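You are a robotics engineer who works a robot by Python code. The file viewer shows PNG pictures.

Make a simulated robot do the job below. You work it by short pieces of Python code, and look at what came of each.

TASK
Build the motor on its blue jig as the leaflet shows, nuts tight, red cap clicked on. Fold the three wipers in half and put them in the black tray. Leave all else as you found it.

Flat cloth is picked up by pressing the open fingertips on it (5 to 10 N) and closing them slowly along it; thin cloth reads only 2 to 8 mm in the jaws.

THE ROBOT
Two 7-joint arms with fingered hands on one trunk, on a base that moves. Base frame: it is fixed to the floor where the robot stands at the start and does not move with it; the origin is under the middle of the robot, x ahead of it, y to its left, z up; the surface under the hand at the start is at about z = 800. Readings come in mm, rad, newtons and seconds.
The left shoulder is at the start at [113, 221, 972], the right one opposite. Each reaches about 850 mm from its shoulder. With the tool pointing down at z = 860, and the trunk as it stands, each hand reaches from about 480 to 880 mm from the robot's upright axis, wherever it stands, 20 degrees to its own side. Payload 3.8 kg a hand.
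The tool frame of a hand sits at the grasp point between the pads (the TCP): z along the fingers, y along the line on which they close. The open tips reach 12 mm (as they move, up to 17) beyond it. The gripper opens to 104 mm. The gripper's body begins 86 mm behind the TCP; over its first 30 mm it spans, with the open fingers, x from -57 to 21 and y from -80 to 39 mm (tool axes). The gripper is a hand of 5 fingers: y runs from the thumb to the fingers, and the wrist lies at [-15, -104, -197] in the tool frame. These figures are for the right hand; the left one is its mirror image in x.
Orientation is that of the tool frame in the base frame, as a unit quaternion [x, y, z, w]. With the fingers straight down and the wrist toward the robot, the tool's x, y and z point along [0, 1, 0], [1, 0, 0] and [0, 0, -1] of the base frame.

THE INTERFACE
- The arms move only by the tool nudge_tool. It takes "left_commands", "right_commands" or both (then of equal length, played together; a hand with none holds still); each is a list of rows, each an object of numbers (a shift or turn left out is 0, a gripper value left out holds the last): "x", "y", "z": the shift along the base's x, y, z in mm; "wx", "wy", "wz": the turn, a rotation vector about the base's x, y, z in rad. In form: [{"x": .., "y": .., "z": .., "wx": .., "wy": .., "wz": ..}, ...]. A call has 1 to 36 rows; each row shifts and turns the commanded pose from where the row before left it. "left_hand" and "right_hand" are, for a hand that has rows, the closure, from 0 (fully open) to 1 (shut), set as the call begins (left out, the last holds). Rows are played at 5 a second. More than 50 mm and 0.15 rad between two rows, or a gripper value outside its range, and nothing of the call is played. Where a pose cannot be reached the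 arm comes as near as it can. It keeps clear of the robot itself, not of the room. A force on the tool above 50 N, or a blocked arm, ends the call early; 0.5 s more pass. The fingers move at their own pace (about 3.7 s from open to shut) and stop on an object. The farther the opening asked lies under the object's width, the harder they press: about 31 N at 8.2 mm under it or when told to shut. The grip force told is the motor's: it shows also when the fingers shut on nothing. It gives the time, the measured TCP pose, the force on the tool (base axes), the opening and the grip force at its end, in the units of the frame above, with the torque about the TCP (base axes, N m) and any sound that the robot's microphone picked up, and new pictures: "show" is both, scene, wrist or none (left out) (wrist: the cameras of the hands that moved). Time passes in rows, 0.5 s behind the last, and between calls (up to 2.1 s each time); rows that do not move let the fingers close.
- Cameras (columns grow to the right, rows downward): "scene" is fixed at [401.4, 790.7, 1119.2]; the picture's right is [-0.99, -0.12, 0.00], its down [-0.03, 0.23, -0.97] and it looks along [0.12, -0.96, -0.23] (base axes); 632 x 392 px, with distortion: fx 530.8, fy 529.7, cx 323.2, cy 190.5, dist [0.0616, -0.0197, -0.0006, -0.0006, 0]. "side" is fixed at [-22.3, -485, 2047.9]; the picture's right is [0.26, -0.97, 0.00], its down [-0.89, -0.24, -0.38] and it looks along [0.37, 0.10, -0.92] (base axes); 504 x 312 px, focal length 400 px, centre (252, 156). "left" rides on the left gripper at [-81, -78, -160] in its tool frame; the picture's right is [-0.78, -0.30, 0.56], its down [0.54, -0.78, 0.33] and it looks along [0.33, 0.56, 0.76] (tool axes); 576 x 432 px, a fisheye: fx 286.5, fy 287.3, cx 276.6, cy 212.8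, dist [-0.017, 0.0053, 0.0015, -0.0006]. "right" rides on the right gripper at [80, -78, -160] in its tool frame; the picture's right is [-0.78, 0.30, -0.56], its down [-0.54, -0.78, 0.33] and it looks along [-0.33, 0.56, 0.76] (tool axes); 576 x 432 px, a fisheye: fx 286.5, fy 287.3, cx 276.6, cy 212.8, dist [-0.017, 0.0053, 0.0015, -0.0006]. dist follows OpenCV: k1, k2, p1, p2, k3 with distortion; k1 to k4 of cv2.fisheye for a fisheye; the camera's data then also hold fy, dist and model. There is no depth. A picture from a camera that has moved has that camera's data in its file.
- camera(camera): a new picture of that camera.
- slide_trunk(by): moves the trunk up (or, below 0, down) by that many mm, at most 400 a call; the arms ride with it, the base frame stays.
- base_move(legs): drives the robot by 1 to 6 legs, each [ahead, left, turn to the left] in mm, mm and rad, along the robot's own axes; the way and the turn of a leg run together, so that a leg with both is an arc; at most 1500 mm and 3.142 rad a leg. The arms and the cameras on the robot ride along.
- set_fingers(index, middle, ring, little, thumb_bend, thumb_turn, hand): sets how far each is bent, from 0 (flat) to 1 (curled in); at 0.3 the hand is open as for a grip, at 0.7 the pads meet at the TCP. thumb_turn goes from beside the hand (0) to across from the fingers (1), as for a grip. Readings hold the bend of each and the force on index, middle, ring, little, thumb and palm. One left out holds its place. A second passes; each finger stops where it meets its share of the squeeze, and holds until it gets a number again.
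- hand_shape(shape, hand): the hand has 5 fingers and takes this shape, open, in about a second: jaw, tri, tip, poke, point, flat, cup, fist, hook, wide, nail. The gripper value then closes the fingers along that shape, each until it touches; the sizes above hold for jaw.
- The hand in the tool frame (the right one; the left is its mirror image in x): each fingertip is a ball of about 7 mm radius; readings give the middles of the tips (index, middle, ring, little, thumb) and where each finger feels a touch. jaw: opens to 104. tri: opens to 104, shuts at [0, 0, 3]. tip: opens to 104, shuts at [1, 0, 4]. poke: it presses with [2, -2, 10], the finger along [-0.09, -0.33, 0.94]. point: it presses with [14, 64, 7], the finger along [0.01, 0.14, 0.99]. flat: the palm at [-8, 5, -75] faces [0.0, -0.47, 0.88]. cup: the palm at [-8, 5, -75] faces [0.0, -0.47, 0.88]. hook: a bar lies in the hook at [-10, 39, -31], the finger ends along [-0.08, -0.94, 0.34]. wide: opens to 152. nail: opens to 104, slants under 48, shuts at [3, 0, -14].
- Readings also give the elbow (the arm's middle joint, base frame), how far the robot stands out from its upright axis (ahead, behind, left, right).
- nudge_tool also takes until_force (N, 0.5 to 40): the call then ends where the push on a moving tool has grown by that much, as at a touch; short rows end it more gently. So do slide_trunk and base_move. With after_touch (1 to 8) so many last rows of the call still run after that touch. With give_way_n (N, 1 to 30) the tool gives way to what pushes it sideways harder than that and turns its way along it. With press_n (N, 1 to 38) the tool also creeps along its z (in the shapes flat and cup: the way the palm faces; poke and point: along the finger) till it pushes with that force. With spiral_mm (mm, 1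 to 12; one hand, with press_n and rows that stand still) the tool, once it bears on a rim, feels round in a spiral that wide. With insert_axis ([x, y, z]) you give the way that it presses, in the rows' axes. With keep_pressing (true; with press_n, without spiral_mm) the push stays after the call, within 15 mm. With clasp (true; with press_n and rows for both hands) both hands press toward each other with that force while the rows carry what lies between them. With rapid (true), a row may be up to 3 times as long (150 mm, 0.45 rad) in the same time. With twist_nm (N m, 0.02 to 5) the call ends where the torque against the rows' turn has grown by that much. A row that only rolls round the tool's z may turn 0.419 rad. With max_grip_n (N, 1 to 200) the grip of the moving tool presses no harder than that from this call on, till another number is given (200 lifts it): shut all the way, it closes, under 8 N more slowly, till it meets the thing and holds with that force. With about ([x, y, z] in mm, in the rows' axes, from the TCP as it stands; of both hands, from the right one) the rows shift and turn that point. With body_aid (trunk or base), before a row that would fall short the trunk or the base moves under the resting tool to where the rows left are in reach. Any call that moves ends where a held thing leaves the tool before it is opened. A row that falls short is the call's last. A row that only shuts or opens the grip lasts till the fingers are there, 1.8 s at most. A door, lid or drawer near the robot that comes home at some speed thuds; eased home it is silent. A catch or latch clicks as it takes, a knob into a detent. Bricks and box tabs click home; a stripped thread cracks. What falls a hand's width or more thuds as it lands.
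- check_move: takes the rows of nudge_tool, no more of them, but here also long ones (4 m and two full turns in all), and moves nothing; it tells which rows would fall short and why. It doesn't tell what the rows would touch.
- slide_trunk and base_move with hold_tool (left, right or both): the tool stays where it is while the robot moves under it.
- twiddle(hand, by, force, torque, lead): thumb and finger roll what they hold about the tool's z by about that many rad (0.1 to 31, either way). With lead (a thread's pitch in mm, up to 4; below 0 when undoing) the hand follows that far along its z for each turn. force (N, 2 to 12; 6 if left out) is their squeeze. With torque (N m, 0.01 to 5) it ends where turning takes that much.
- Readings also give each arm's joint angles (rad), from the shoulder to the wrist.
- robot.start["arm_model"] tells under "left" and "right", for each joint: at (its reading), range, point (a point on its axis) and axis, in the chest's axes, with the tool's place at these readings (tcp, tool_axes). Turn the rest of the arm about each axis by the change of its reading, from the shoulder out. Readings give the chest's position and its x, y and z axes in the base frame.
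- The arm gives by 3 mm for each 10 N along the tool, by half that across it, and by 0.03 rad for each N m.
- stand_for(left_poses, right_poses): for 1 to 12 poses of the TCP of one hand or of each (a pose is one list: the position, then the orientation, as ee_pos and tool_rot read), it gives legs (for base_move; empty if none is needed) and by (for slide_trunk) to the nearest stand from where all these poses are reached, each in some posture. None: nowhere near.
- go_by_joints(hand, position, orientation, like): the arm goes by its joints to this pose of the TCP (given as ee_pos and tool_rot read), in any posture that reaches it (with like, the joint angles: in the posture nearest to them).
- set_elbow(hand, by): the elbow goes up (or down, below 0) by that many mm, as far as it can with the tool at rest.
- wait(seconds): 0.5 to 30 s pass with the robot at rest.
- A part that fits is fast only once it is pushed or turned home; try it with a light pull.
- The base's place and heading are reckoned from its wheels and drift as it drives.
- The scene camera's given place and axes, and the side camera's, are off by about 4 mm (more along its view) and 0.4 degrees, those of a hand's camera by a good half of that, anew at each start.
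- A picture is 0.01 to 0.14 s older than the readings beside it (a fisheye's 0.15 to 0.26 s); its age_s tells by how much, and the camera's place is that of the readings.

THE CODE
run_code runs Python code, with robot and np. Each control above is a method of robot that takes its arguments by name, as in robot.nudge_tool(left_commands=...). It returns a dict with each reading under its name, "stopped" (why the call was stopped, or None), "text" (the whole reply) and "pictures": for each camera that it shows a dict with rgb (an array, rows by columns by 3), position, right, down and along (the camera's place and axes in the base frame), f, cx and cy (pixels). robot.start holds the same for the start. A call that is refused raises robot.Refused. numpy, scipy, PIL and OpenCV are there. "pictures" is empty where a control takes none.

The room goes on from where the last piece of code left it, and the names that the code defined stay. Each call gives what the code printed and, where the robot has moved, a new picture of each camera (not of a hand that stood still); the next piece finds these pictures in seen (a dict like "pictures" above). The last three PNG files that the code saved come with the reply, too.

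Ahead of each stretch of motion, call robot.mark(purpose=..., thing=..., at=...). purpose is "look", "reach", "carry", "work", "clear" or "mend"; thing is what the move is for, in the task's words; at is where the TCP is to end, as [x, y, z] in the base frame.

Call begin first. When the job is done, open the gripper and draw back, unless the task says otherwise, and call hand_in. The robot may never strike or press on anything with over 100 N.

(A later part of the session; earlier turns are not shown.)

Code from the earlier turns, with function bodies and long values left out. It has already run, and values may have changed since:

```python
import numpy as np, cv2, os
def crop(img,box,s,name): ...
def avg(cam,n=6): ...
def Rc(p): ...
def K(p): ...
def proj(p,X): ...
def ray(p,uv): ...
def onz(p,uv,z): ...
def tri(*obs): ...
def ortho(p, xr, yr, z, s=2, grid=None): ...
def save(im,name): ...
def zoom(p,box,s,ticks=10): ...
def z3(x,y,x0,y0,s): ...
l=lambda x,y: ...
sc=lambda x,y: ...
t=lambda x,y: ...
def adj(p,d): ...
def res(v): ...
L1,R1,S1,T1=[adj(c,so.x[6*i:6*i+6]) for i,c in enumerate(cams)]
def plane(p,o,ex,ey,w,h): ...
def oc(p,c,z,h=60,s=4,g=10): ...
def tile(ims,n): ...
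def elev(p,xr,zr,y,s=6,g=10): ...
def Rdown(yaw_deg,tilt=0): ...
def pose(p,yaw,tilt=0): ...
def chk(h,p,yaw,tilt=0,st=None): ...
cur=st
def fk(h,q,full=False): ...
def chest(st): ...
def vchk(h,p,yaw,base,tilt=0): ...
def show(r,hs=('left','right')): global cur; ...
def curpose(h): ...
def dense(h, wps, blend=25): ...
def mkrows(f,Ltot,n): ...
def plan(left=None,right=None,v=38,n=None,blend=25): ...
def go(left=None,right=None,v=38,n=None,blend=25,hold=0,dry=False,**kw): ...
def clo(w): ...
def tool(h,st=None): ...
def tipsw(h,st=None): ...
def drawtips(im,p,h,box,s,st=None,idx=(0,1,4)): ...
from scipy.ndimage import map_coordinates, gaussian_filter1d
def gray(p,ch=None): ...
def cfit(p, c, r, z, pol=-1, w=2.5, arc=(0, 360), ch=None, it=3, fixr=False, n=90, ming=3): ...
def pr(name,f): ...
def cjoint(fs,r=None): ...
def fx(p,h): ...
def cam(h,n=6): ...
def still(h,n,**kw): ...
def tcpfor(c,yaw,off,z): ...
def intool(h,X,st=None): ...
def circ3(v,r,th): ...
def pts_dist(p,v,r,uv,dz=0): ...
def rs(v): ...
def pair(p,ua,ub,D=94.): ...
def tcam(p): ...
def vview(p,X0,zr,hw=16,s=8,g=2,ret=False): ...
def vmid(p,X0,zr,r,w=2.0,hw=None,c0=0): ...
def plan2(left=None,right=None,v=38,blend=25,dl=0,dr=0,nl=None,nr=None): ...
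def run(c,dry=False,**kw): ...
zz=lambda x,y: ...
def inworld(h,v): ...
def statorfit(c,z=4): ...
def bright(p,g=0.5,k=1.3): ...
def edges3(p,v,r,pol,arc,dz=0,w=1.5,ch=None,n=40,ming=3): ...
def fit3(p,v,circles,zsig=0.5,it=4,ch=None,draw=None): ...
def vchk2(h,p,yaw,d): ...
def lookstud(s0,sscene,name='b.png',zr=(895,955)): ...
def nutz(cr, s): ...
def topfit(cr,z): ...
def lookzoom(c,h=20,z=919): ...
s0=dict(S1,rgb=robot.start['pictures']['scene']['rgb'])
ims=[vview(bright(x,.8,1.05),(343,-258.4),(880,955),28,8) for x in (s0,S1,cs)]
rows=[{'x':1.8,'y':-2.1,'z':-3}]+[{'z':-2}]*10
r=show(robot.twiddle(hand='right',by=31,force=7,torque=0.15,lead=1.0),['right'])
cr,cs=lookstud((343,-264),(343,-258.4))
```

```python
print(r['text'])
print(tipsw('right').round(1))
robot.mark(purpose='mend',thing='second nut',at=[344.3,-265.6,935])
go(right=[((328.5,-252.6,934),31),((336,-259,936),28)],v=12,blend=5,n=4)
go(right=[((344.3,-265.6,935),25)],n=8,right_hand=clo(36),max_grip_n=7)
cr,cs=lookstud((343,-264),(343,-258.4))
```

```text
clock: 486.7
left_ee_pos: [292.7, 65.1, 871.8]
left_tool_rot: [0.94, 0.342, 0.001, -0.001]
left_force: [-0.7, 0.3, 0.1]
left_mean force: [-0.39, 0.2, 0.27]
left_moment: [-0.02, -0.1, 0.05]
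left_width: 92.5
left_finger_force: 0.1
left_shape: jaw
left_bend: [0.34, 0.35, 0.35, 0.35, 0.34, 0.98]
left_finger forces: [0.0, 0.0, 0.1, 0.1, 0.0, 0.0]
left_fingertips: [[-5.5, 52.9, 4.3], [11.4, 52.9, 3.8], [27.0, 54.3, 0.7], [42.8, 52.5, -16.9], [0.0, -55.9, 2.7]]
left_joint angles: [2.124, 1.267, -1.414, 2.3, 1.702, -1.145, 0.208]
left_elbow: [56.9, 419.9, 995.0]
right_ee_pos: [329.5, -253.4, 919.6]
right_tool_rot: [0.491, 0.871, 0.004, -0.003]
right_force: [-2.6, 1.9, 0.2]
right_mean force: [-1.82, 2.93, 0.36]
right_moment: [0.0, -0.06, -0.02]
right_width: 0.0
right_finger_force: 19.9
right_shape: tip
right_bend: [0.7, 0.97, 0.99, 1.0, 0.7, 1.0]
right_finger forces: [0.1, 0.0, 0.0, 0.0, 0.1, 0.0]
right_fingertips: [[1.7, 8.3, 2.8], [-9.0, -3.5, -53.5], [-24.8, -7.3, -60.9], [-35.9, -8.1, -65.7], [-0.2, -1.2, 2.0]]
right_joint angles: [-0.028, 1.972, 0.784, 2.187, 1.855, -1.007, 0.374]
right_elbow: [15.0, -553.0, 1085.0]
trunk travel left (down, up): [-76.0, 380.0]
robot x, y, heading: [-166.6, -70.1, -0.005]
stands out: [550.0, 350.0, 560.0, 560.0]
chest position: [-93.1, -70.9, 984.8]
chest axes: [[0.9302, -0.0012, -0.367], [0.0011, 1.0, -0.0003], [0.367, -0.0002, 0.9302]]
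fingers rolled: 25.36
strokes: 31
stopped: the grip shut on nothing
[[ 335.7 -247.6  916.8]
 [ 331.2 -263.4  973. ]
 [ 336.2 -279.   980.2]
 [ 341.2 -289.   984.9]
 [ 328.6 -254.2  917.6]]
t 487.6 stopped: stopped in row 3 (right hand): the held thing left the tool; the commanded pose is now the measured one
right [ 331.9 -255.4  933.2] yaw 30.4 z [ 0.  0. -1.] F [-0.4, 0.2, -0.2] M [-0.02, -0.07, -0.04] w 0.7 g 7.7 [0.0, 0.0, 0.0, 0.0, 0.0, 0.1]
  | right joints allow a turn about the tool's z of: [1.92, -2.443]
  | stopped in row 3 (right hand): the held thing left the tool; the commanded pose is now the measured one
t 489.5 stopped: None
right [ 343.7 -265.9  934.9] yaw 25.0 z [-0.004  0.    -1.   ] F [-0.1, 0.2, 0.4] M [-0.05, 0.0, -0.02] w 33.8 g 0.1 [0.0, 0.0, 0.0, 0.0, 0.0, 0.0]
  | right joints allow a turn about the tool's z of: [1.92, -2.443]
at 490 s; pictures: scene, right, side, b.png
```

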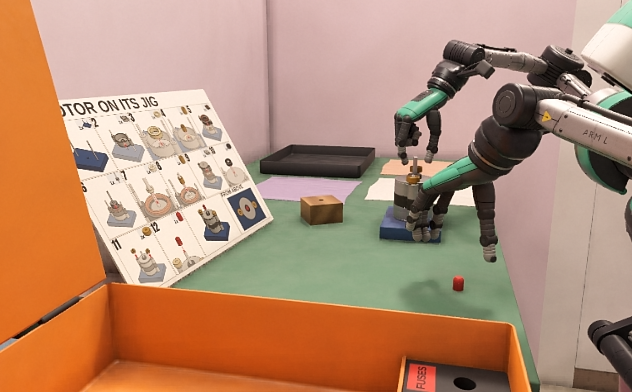

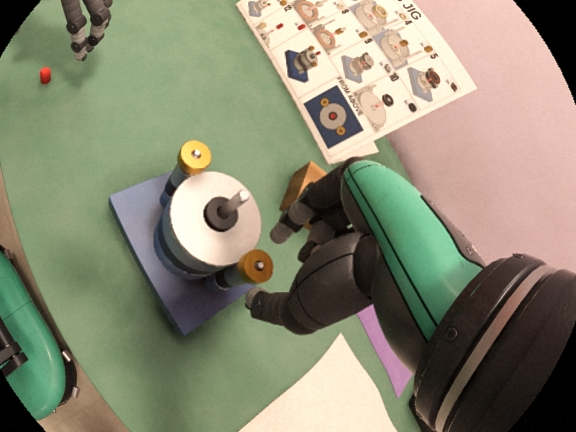

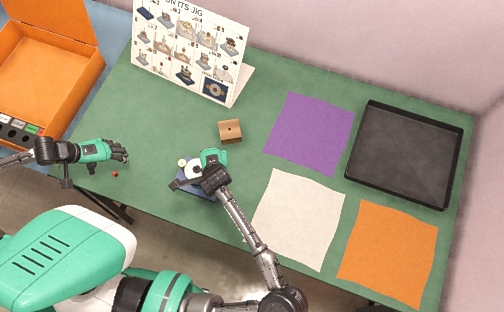

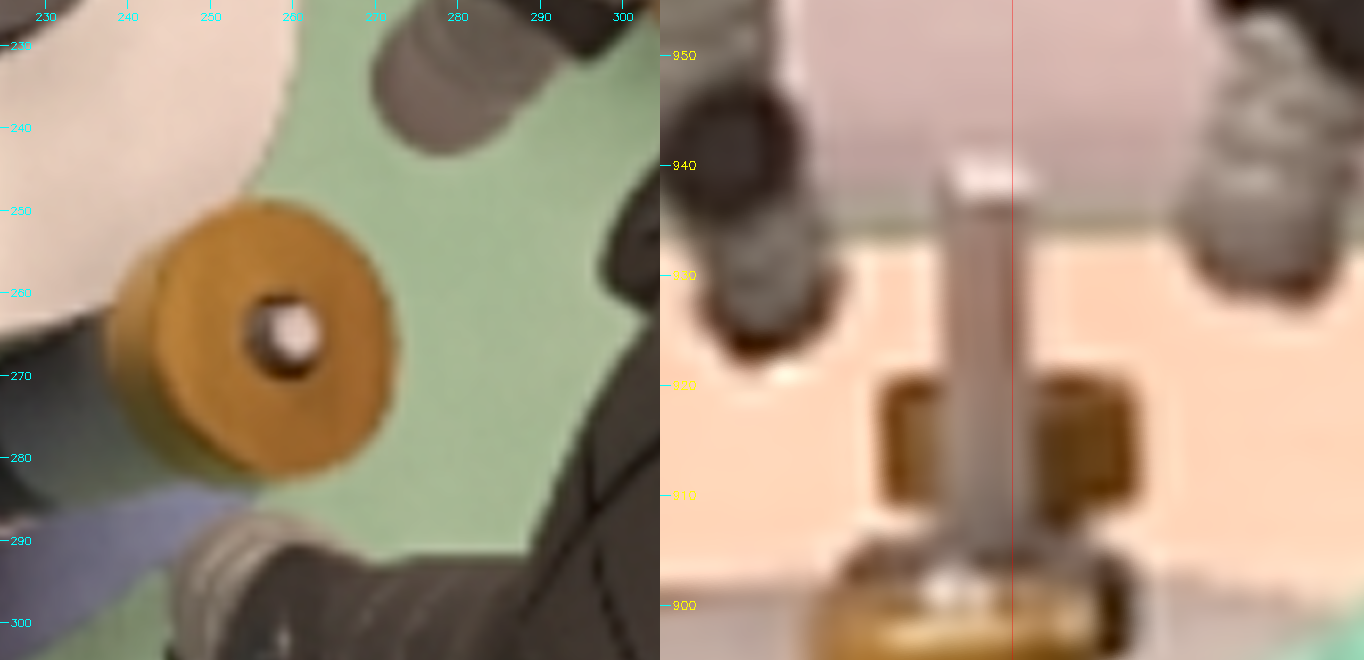

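```python
A=vview(bright(cs,.8,1.05),(352.7,-165.3),(895,935),22,11); B=vview(bright(cs,.8,1.05),(343,-258.4),(895,935),22,11)
save(np.vstack([np.hstack([A,B]),np.hstack([vview(bright(cr,.8,1.05),(354.8,-170.3),(895,935),22,11),vview(bright(cr,.8,1.05),(344,-265),(895,935),22,11)])]),'a.png')
for z in (916,917,918):
    pr('nutB',cfit(cr,(344,-265),12.5,z,pol=1,w=2.5,arc=(-110,60)))
save(oc(cr,(344,-265),917,20,12,5),'b.png')
print(tipsw('right').round(1))
```

```text
nutB (array([ 345.56, -265.5 ,  916.  ]), 'r 12.65 rms 0.14 n 90')
nutB (array([ 344.97, -265.3 ,  917.  ]), 'r 12.58 rms 0.14 n 90')
nutB (array([ 344.37, -265.09,  918.  ]), 'r 12.51 rms 0.14 n 90')
[[ 366.3 -254.7  931.2]
 [ 343.5 -274.5  982.2]
 [ 348.  -291.6  991.2]
 [ 352.1 -301.8  997.6]
 [ 320.  -276.9  931.7]]
at 490 s; pictures: a.png, b.png
```

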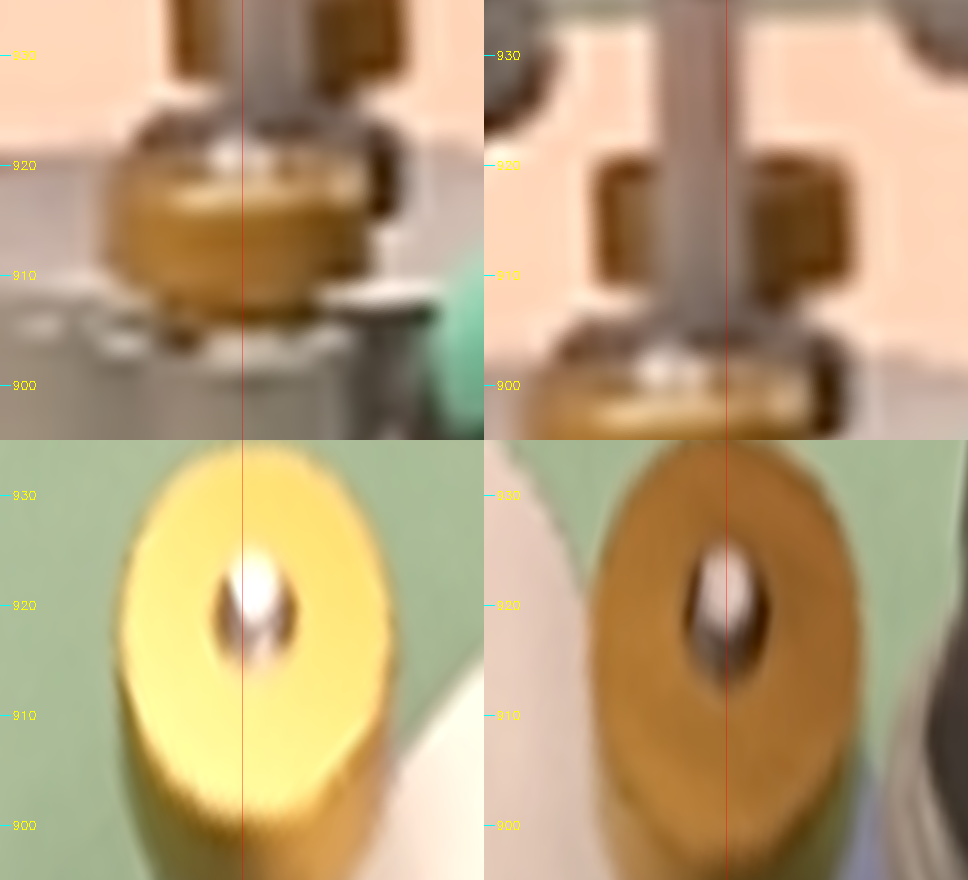

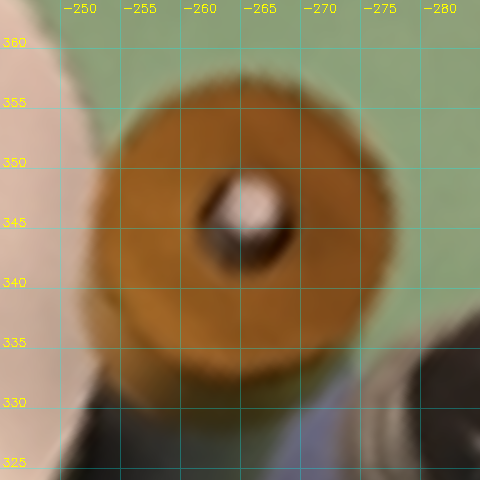

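```python
pT=tcpfor((345.0,-265.3),25,(0.7,0.3),916.2)
robot.mark(purpose='work',thing='second nut',at=[float(x) for x in pT])
p0,R0=tool('right'); d=pT-p0
show(robot.nudge_tool(right_commands=[{'x':d[0],'y':d[1],'z':-8},{'z':-6},{'z':d[2]+14}],until_force=4),['right'])
still('right',7,right_hand=clo(8),max_grip_n=22)
print(tipsw('right').round(1))
```

```text
t 490.8 stopped: None
right [ 345.7 -265.5  916.8] yaw 25.1 z [-0.006  0.002 -1.   ] F [-0.3, 0.0, 0.1] M [0.0, -0.04, -0.02] w 33.8 g 0.0 [0.1, 0.2, 0.0, 0.1, 0.0, 0.0]
  | right joints allow a turn about the tool's z of: [1.92, -2.443]
t 492.8 stopped: None
right [ 346.1 -267.   915.7] yaw 24.9 z [-0.004  0.    -1.   ] F [1.2, -3.3, 0.3] M [-0.03, -0.07, -0.05] w 19.0 g 21.9 [18.9, 0.0, 0.0, 0.0, 19.0, 0.1]
  | left_mean force: [-0.4, 0.18, 0.26]
  | right_mean force: [0.82, -1.91, 0.19]
  | right_touch: [[2.7, 11.9, 4.1], -, -, -, [1.6, -12.2, 1.9]]
  | right joints allow a turn about the tool's z of: [1.92, -2.443]
[[ 359.1 -258.3  911.6]
 [ 347.7 -275.   974.6]
 [ 352.1 -291.8  980.7]
 [ 356.6 -303.4  985.6]
 [ 332.4 -274.1  913.4]]
at 493 s; pictures: scene, right, side
```

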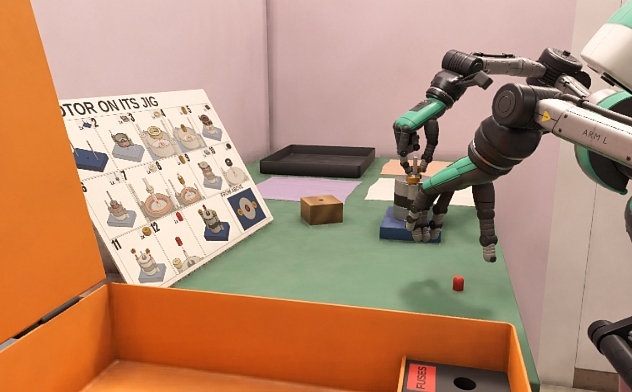

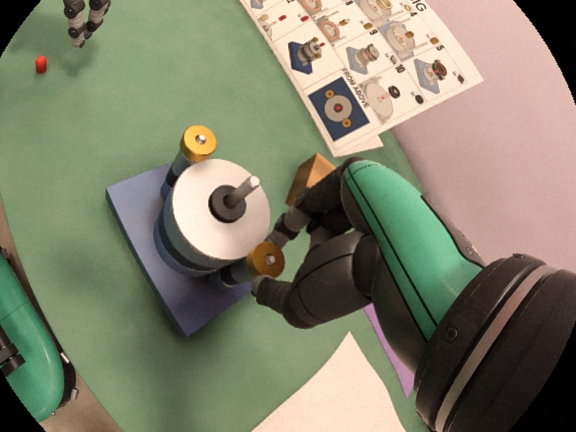

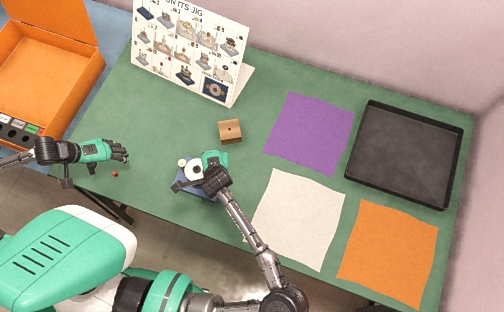

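```python
rows=[{'x':-0.4,'y':1.0,'wz':-0.04}]+[{'wz':-0.06}]*13
r=show(robot.nudge_tool(right_commands=rows,twist_nm=0.25,about=[-0.6,0.9,0]),['right'])
print(tipsw('right').round(1))
```

```text
t 496.7 stopped: None
right [ 343.1 -267.5  916.4] yaw -21.6 z [ 0.002 -0.006 -1.   ] F [-3.4, -7.5, 1.8] M [-0.04, -0.03, 0.11] w 18.1 g 22.4 [18.3, 0.0, 0.1, 0.0, 20.7, 0.0]
  | right_touch: [[1.3, 10.6, 2.9], -, -, -, [2.5, -12.0, 1.6]]
  | right joints allow a turn about the tool's z of: [1.047, -3.316]
[[ 357.4 -273.3  914. ]
 [ 338.1 -273.6  975.3]
 [ 330.1 -289.4  981.8]
 [ 325.1 -299.6  986.5]
 [ 328.  -260.5  914.4]]
at 497 s; pictures: scene, right, side
```

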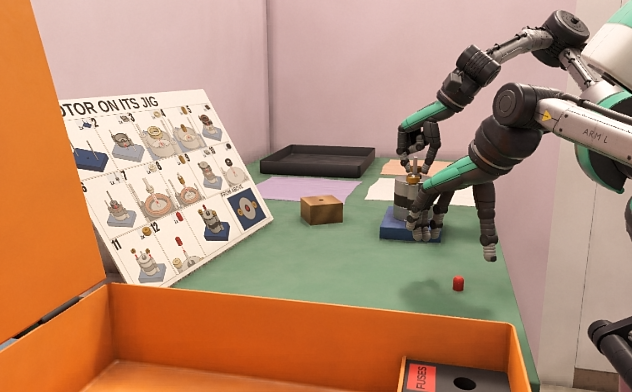

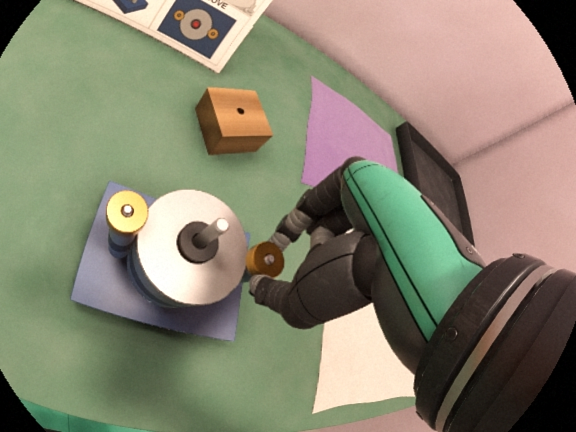

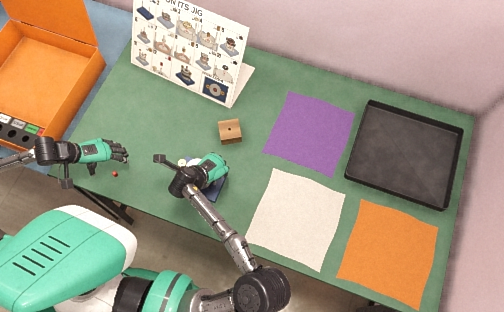

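```python
cr2=cam('right',8)
f=pr('nutB',cfit(cr2,(344,-265),12.5,917,pol=1,w=2.5,arc=(10,110)))
f=pr('nutB',cfit(cr2,(344,-265),3.3,917,pol=1,w=1.5,arc=(60,230)))
print(intool('right',f['c']))
save(np.hstack([oc(bright(cr,.8,1.05),(344,-265),917,20,16,5),oc(bright(cr2,.8,1.05),(344,-265),917,20,16,5)]),'b.png')
print([intool('right',x).round(1) for x in tipsw('right')[[0,4]]])
```

```text
nutB (array([ 344.62, -266.28,  917.  ]), 'r 13.47 rms 0.12 n 90')
nutB (array([ 343.37, -265.22,  917.  ]), 'r 2.72 rms 0.07 n 38')
[ 2.22 -0.58 -0.61]
[array([-0.1, 15.4,  2.5]), array([  1. , -16.6,   1.9])]
at 497 s; pictures: b.png
```

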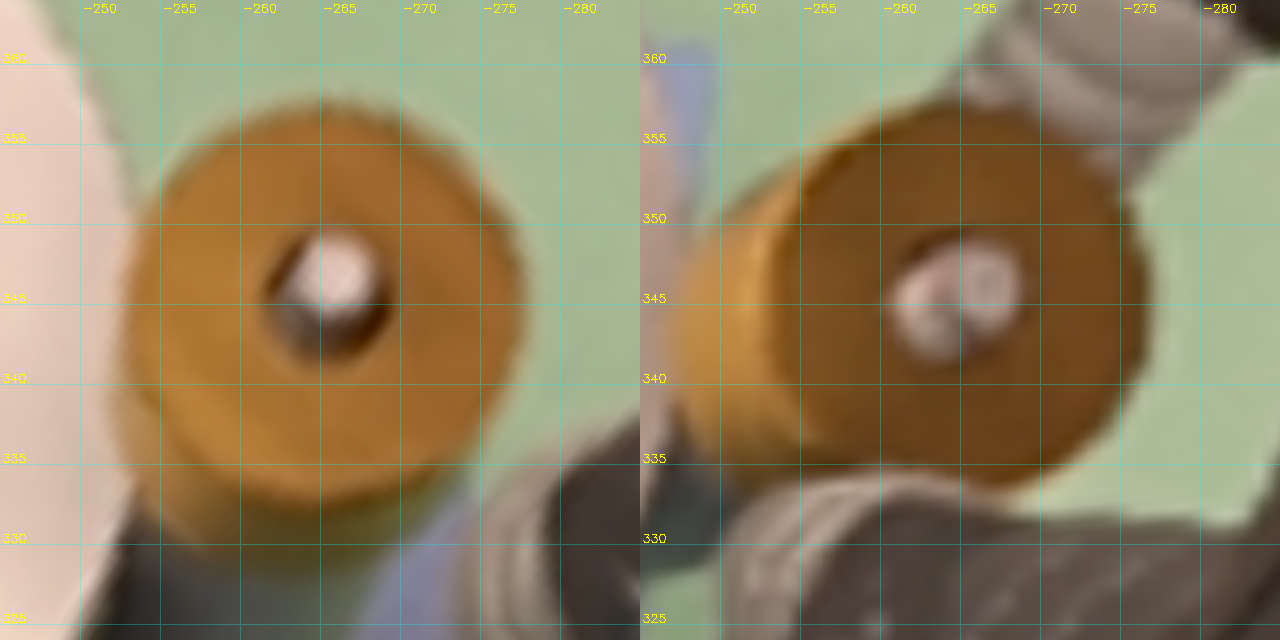

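```python
rows=[{'x':0.5,'y':1.1,'wz':-0.02,'z':-0.5},{'x':0.5,'y':1.1,'wz':-0.04}]+[{'wz':-0.05}]*8
r=show(robot.nudge_tool(right_commands=rows,twist_nm=0.16,about=[0.3,0.6,0]),['right'])
print([intool('right',x).round(1) for x in tipsw('right')[[0,4]]])
```

```text
t 499.0 stopped: None
right [ 342.5 -265.2  916.1] yaw -47.9 z [-0.006 -0.007 -1.   ] F [-8.6, -6.6, 2.0] M [-0.05, -0.07, 0.19] w 17.9 g 22.0 [19.4, 0.2, 0.0, 0.0, 23.9, 0.0]
  | right_touch: [[1.2, 12.7, 4.6], -, -, -, [-0.1, -12.6, 2.3]]
  | right joints allow a turn about the tool's z of: [0.698, -3.84]
[array([-0.3, 16.1,  4.3]), array([ -2.1, -15.7,   1.9])]
at 499 s; pictures: scene, right, side
```

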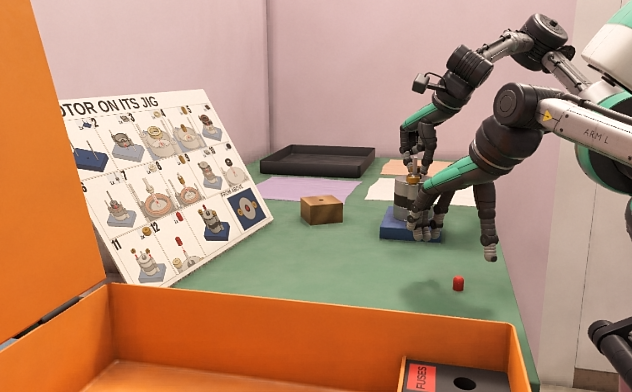

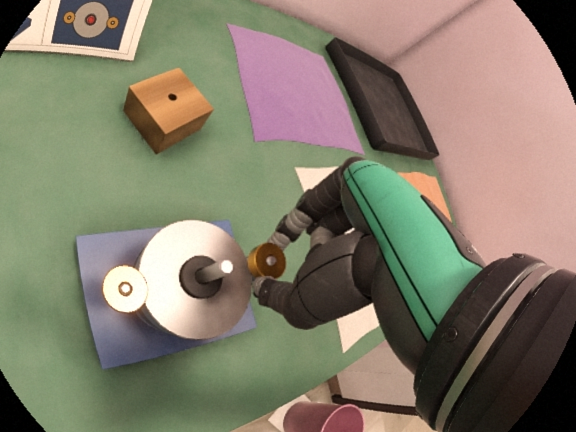

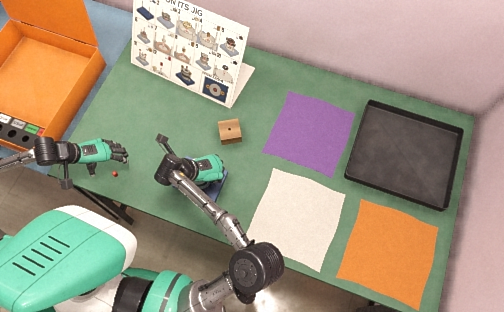

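```python
cr3=cam('right',16)
def cz(p,box,s):
    im=p['rgb'][box[1]:box[3],box[0]:box[2]].astype(float)
    im=(im/255)**0.6*255
    return cv2.resize(im.clip(0,255).astype(np.uint8),None,fx=s,fy=s,interpolation=cv2.INTER_LANCZOS4)
save(np.hstack([cz(c_,(235,228,300,300),9) for c_ in (cr2,cr3)]+[cz(cr,(225,232,290,304),9)]),'a.png')
print(cur['right_force'],cur['right_moment'])
```

```text
[-8.6, -6.6, 2.0] [-0.05, -0.07, 0.19]
at 499 s; pictures: a.png
```

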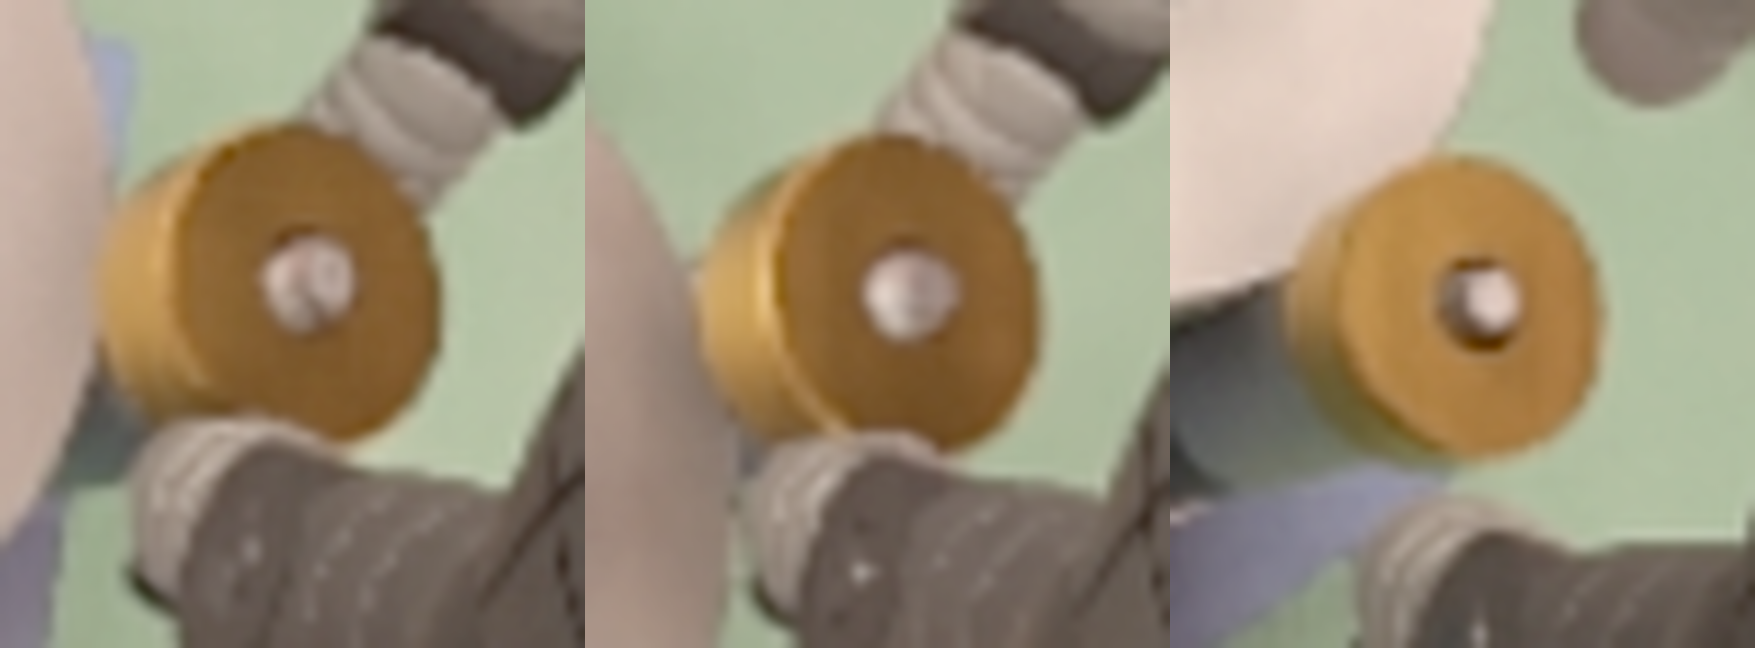

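```python
rows=[{'x':0},{'x':0}]+[{'wz':-0.05}]*6
r=show(robot.nudge_tool(right_commands=rows,twist_nm=0.15,right_hand=1.0,max_grip_n=30,about=[1.0,0.5,0]),['right'])
print([intool('right',x).round(1) for x in tipsw('right')[[0,4]]])
```

```text
t 501.5 stopped: None
right [ 342.7 -271.3  914.9] yaw -65.9 z [ 0.002 -0.01  -1.   ] F [-2.4, -18.1, 1.1] M [0.03, -0.01, -0.05] w 13.0 g 29.7 [27.6, 0.1, 0.0, 0.1, 0.1, 0.0]
  | right_touch: [[0.3, 7.5, 0.4], -, -, -, -]
  | right joints allow a turn about the tool's z of: [0.349, -4.014]
[array([0.8, 9.4, 1.7]), array([-5.9,  8.4, -8.1])]
at 502 s; pictures: scene, right, left, side
```

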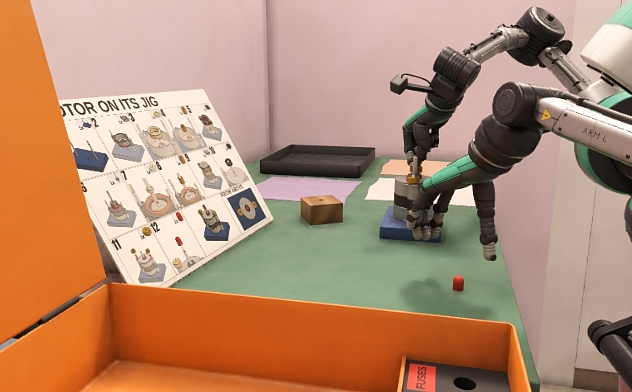

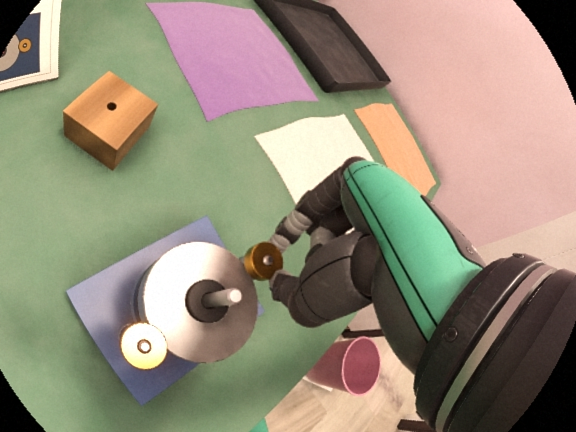

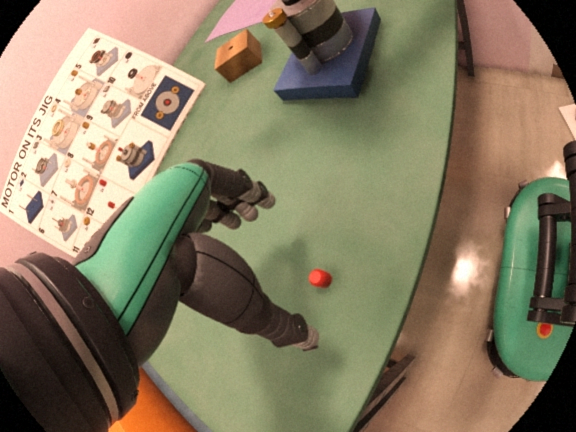

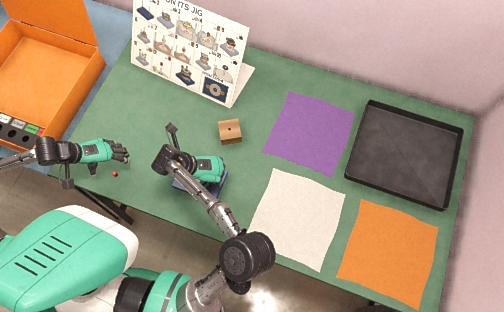

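```python
robot.mark(purpose='mend',thing='second nut',at=[345,-265.5,936])
rows=[{'z':1},{'z':3},{'z':5},{'z':6},{'z':5,'wz':0.05}]+[{'wz':0.14,'x':0.2,'y':0.25}]*10
r=show(robot.nudge_tool(right_commands=rows,right_hand=clo(40),max_grip_n=20),['right'])
cr,cs=lookstud((343,-264),(343,-258.4))
print(robot.start['text'][:3000] if False else '')
```

```text
t 505.0 stopped: None
right [ 347.6 -260.9  936.1] yaw 17.6 z [ 0.002 -0.001 -1.   ] F [-0.4, 0.3, 0.1] M [-0.04, -0.05, -0.04] w 42.4 g 0.1 [0.0, 0.0, 0.1, 0.1, 0.1, 0.0]
  | right joints allow a turn about the tool's z of: [1.745, -2.443]
at 505 s; pictures: scene, right, left, side, b.png
```

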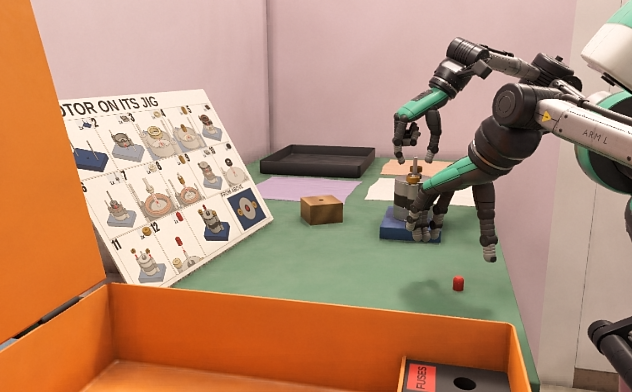

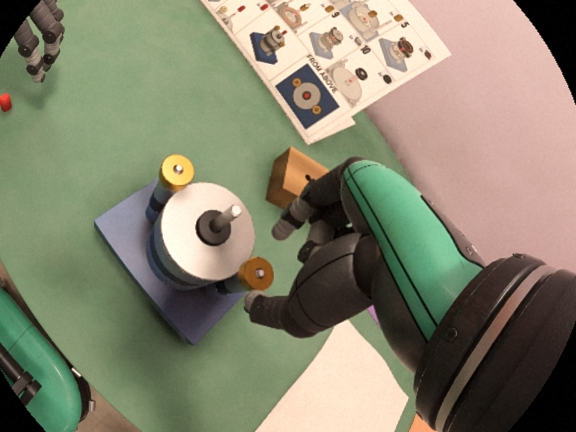

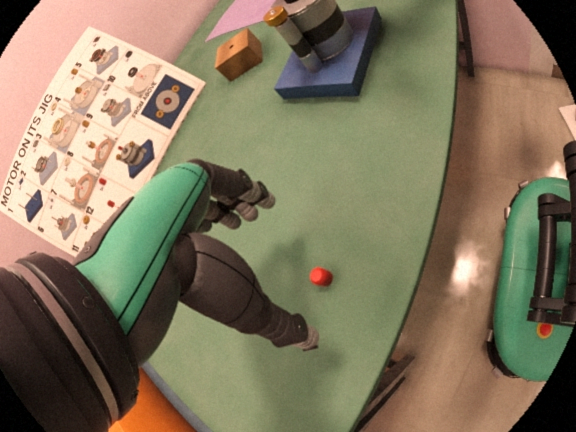

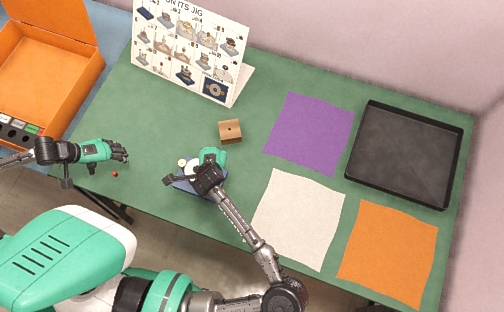

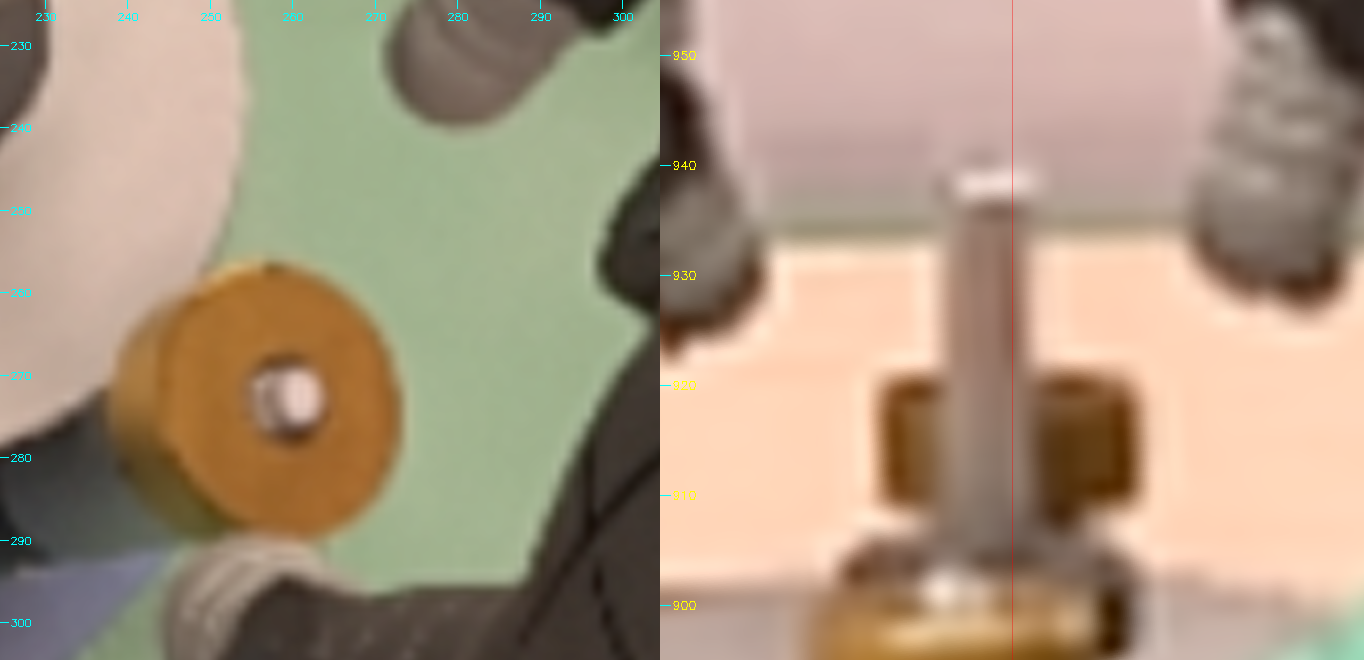

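```python
B2=vview(bright(cs,.8,1.05),(343,-258.4),(895,935),22,11)
def edges(im,c0,c1):
    v=im[:,c0:c1,2].astype(float).mean(1); g=np.gradient(gaussian_filter1d(v,2)); out=[]
    for lo,hi,sg in((130,185,-1),(265,310,1)):
        k=np.arange(lo,hi); w=np.maximum(sg*g[k]-0.4*(sg*g[k]).max(),0); out.append(935-(k*w).sum()/w.sum()/11)
    return np.round(out,2)
for im in (B,B2): print(edges(im,125,155),edges(im,325,355))
def outline(p,c,z,arc):
    th=np.radians(np.arange(arc[0],arc[1],1.5)); ds=np.linspace(10.5,14.5,81); G=p['rgb'][...,2].astype(float); rs=[]
    for a in th:
        X=np.c_[np.array(c)+np.outer(ds,[np.cos(a),np.sin(a)]),np.full(81,z)]; uv=proj(p,X)
        v=map_coordinates(G,[uv[:,1],uv[:,0]],order=3,mode='nearest'); g=np.gradient(v); w=np.maximum(g-0.4*g.max(),0); rs.append((ds*w).sum()/w.sum())
    return th,np.array(rs)
import matplotlib; matplotlib.use('Agg'); import matplotlib.pyplot as plt
plt.figure(figsize=(12,5))
for nm,p_,c_,arc in(('cr2',cr2,(345.3,-264.7),(-150,40)),('cr3',cr3,(345.3,-264.7),(-190,20)),('now',cr,(345,-265.3),(-150,60))):
    th,rs=outline(p_,c_,917,arc); plt.plot(np.degrees(th),rs,label=nm)
plt.legend(); plt.grid(); plt.savefig('c.png')
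```

```text
[920.9  908.93] [920.9  908.85]
[920.87 908.89] [920.92 909.06]
Traceback (most recent call last):
  File "code126", line 14, in <module>
    import matplotlib; matplotlib.use('Agg'); import matplotlib.pyplot as plt
    ^^^^^^^^^^^^^^^^^
ModuleNotFoundError: No module named 'matplotlib'
at 505 s; pictures: none, as the robot has not moved
```

```python
im=np.full((500,1400,3),255,np.uint8)
for j,(nm,p_,c_,arc) in enumerate((('cr2',cr2,(345.3,-264.7),(-150,40)),('cr3',cr3,(345.3,-264.7),(-190,20)),('now',cr,(345,-265.3),(-150,60)))):
    th,rs=outline(p_,c_,917,arc)
    res=rs-gaussian_filter1d(rs,12,mode='nearest')
    pts=np.c_[(np.degrees(th)+200)*5,100+150*j-np.clip(res,-.5,.5)*150].astype(np.int32); cv2.polylines(im,[pts],False,(0,0,0),1)
    ok=abs(res)<0.35
    print(nm,[(k,round(abs((res*ok*np.exp(-1j*k*th)).mean())*2,3),round(np.degrees(-np.angle((res*ok*np.exp(-1j*k*th)).mean()))/k,1)) for k in (8,10,12,14,16,18,20,24)])
for d in range(-180,61,30): cv2.line(im,((d+200)*5,0),((d+200)*5,500),(200,200,255),1)
save(im,'c.png')
```

```text
cr2 [(8, np.float64(0.066), np.float64(11.5)), (10, np.float64(0.065), np.float64(5.7)), (12, np.float64(0.032), np.float64(4.3)), (14, np.float64(0.044), np.float64(-3.8)), (16, np.float64(0.054), np.float64(5.9)), (18, np.float64(0.037), np.float64(-0.3)), (20, np.float64(0.012), np.float64(-2.2)), (24, np.float64(0.015), np.float64(-4.0))]
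cr3 [(8, np.float64(0.056), np.float64(-4.0)), (10, np.float64(0.026), np.float64(7.6)), (12, np.float64(0.041), np.float64(11.2)), (14, np.float64(0.033), np.float64(-5.3)), (16, np.float64(0.036), np.float64(-6.9)), (18, np.float64(0.039), np.float64(-5.6)), (20, np.float64(0.013), np.float64(8.1)), (24, np.float64(0.032), np.float64(-2.2))]
now [(8, np.float64(0.063), np.float64(-2.4)), (10, np.float64(0.028), np.float64(13.2)), (12, np.float64(0.026), np.float64(-11.8)), (14, np.float64(0.027), np.float64(-7.4)), (16, np.float64(0.057), np.float64(2.3)), (18, np.float64(0.034), np.float64(1.3)), (20, np.float64(0.025), np.float64(-4.2)), (24, np.float64(0.023), np.float64(4.8))]
at 505 s; pictures: c.png
```

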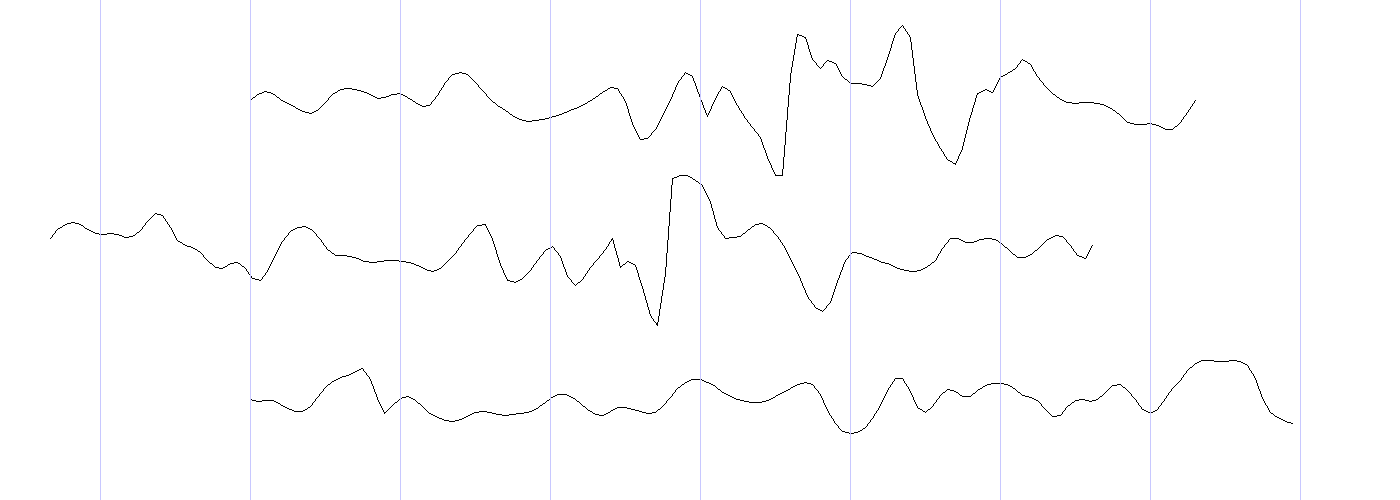

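```python
robot.mark(purpose='work',thing='second nut',at=[345,-265.3,916])
show(robot.hand_shape(shape='tri',hand='right'),['right'])
p0,R0=tool('right'); d=np.array([345,-265.3,930])-p0
show(robot.nudge_tool(right_commands=[{'x':d[0]/10,'y':d[1]/10,'z':d[2]/10}]*10,right_hand=clo(40)),['right'])
print(cur['right_fingertips'])
cr=cam('right',6); save(np.hstack([cr['rgb'],oc(cr,(345,-265.3),917,27,8,5)]),'a.png')
```

```text
t 505.9 stopped: None
right [ 347.6 -260.7  936.2] yaw 17.4 z [ 0.  0. -1.] F [-0.5, 0.2, 0.1] M [-0.03, -0.07, -0.03] w 95.8 g 0.1 [0.1, 0.0, 0.0, 0.0, 0.0, 0.1]
t 509.5 stopped: None
right [ 344.2 -264.9  930.2] yaw 17.4 z [ 0.  0. -1.] F [-0.5, 0.0, 0.2] M [-0.02, -0.07, -0.02] w 39.6 g 0.0 [0.1, 0.1, 0.0, 0.0, 0.0, 0.0]
  | right joints allow a turn about the tool's z of: [1.745, -2.618]
[[8.6, 27.5, 4.2], [-8.3, 27.6, 2.9], [-24.5, -7.1, -54.7], [-35.2, -7.2, -62.0], [-0.1, -28.9, 3.5]]
at 510 s; pictures: scene, right, side, a.png
```

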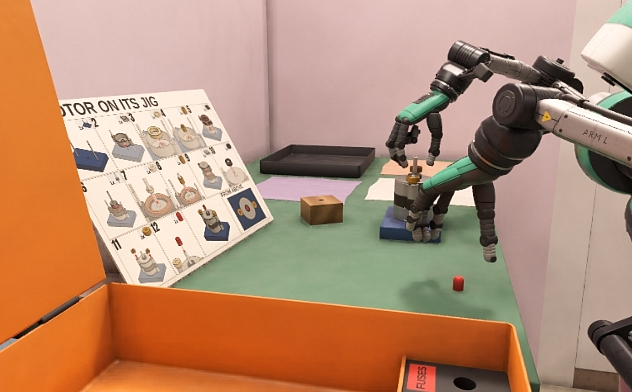

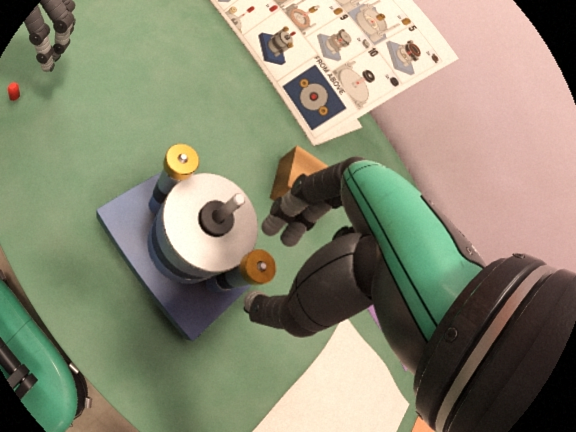

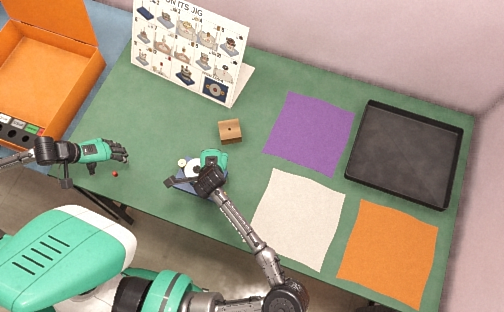

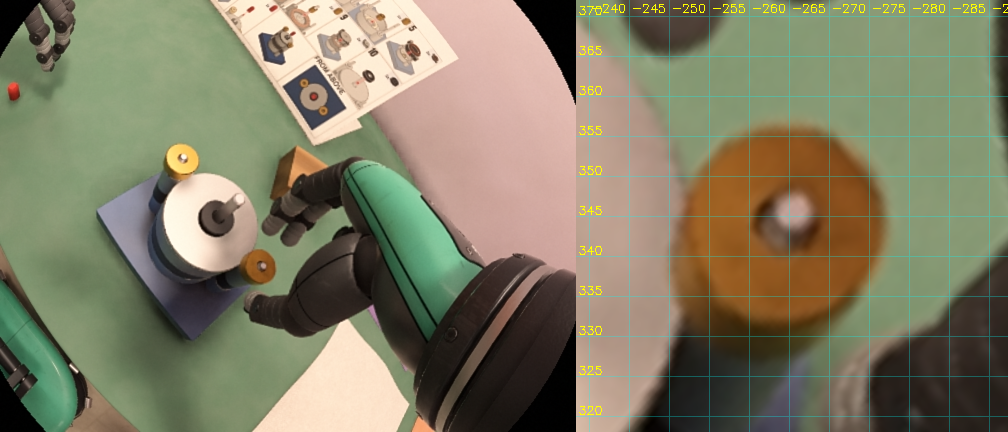

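```python
show(robot.nudge_tool(right_commands=[{'x':-0.5,'y':-0.2,'z':-7},{'z':-5},{'z':-2.7}],until_force=4),['right'])
still('right',6,right_hand=clo(6),max_grip_n=26)
print(cur['right_fingertips'])
if cur['right_width']>15 and abs(cur['right_force'][2])<5:
    r=show(robot.nudge_tool(right_commands=[{'wz':-0.05}]*8,twist_nm=0.4),['right'])
    print(cur['right_fingertips'])
```

```text
t 510.5 stopped: None
right [ 343.5 -265.3  916.9] yaw 17.2 z [ 0.004  0.002 -1.   ] F [0.0, -0.5, 2.4] M [0.04, -0.14, -0.05] w 39.7 g 0.1 [2.5, 0.0, 0.1, 0.0, 0.0, 0.0]
  | right_touch: [[11.3, 28.1, 11.8], -, -, -, -]
  | right joints allow a turn about the tool's z of: [1.92, -2.618]
t 512.7 stopped: None
right [ 344.5 -266.8  916.7] yaw 17.2 z [ 0.004  0.002 -1.   ] F [2.0, -4.2, 3.7] M [0.04, -0.16, -0.08] w 13.0 g 26.3 [19.5, 12.4, 0.1, 0.1, 23.5, 0.0]
  | left_mean force: [-0.5, 0.21, 0.18]
  | right_mean force: [1.1, -1.2, 3.58]
  | right_touch: [[9.2, 12.9, 5.7], [-6.9, 8.5, 3.3], -, -, [1.8, -10.4, 1.8]]
  | right joints allow a turn about the tool's z of: [1.92, -2.618]
[[11.4, 14.3, 4.0], [-8.3, 12.7, 3.3], [-24.8, -6.0, -65.2], [-37.5, -5.2, -69.7], [-1.4, -14.6, 2.5]]
at 513 s; pictures: scene, right, side
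```

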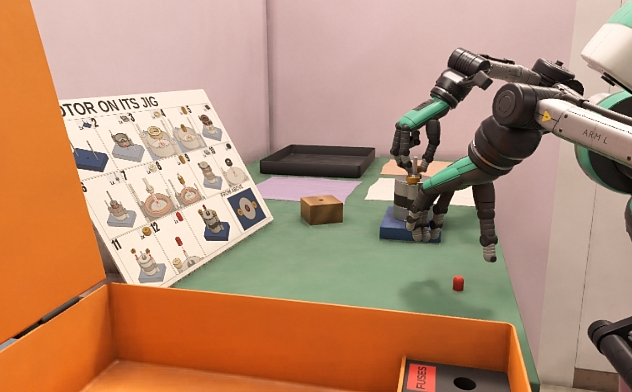

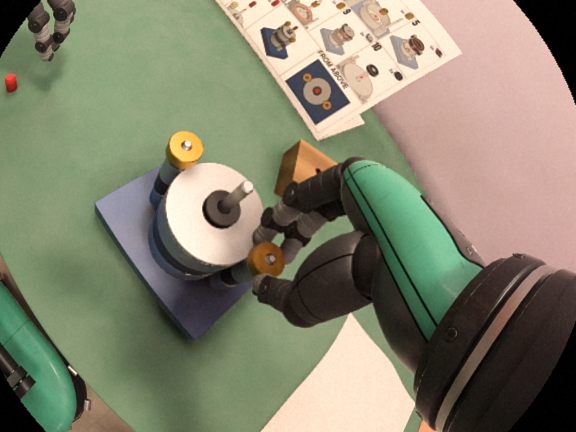

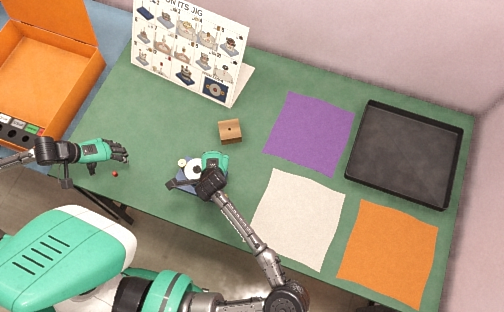

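```python
r=show(robot.nudge_tool(right_commands=[{'wz':-0.05,'y':0.4,'z':0.3}]*2+[{'wz':-0.05}]*7,twist_nm=0.45,about=[1.0,1.8,0]),['right'])
print(cur['right_fingertips'])
```

```text
t 515.4 stopped: None
right [ 343.2 -266.8  916.6] yaw -8.0 z [ 0.006  0.002 -1.   ] F [-0.4, -6.4, 3.3] M [-0.02, -0.1, 0.14] w 13.4 g 26.4 [19.1, 9.4, 0.0, 0.1, 25.7, 0.0]
  | right_touch: [[2.8, 12.8, 5.1], [-5.1, 8.2, 2.8], -, -, [0.6, -11.1, 1.8]]
  | right joints allow a turn about the tool's z of: [1.396, -3.142]
[[4.1, 17.4, 5.1], [-10.5, 10.9, 3.1], [-24.5, -4.7, -65.9], [-36.4, -5.0, -70.5], [-1.4, -14.6, 2.5]]
at 515 s; pictures: scene, right, side
```

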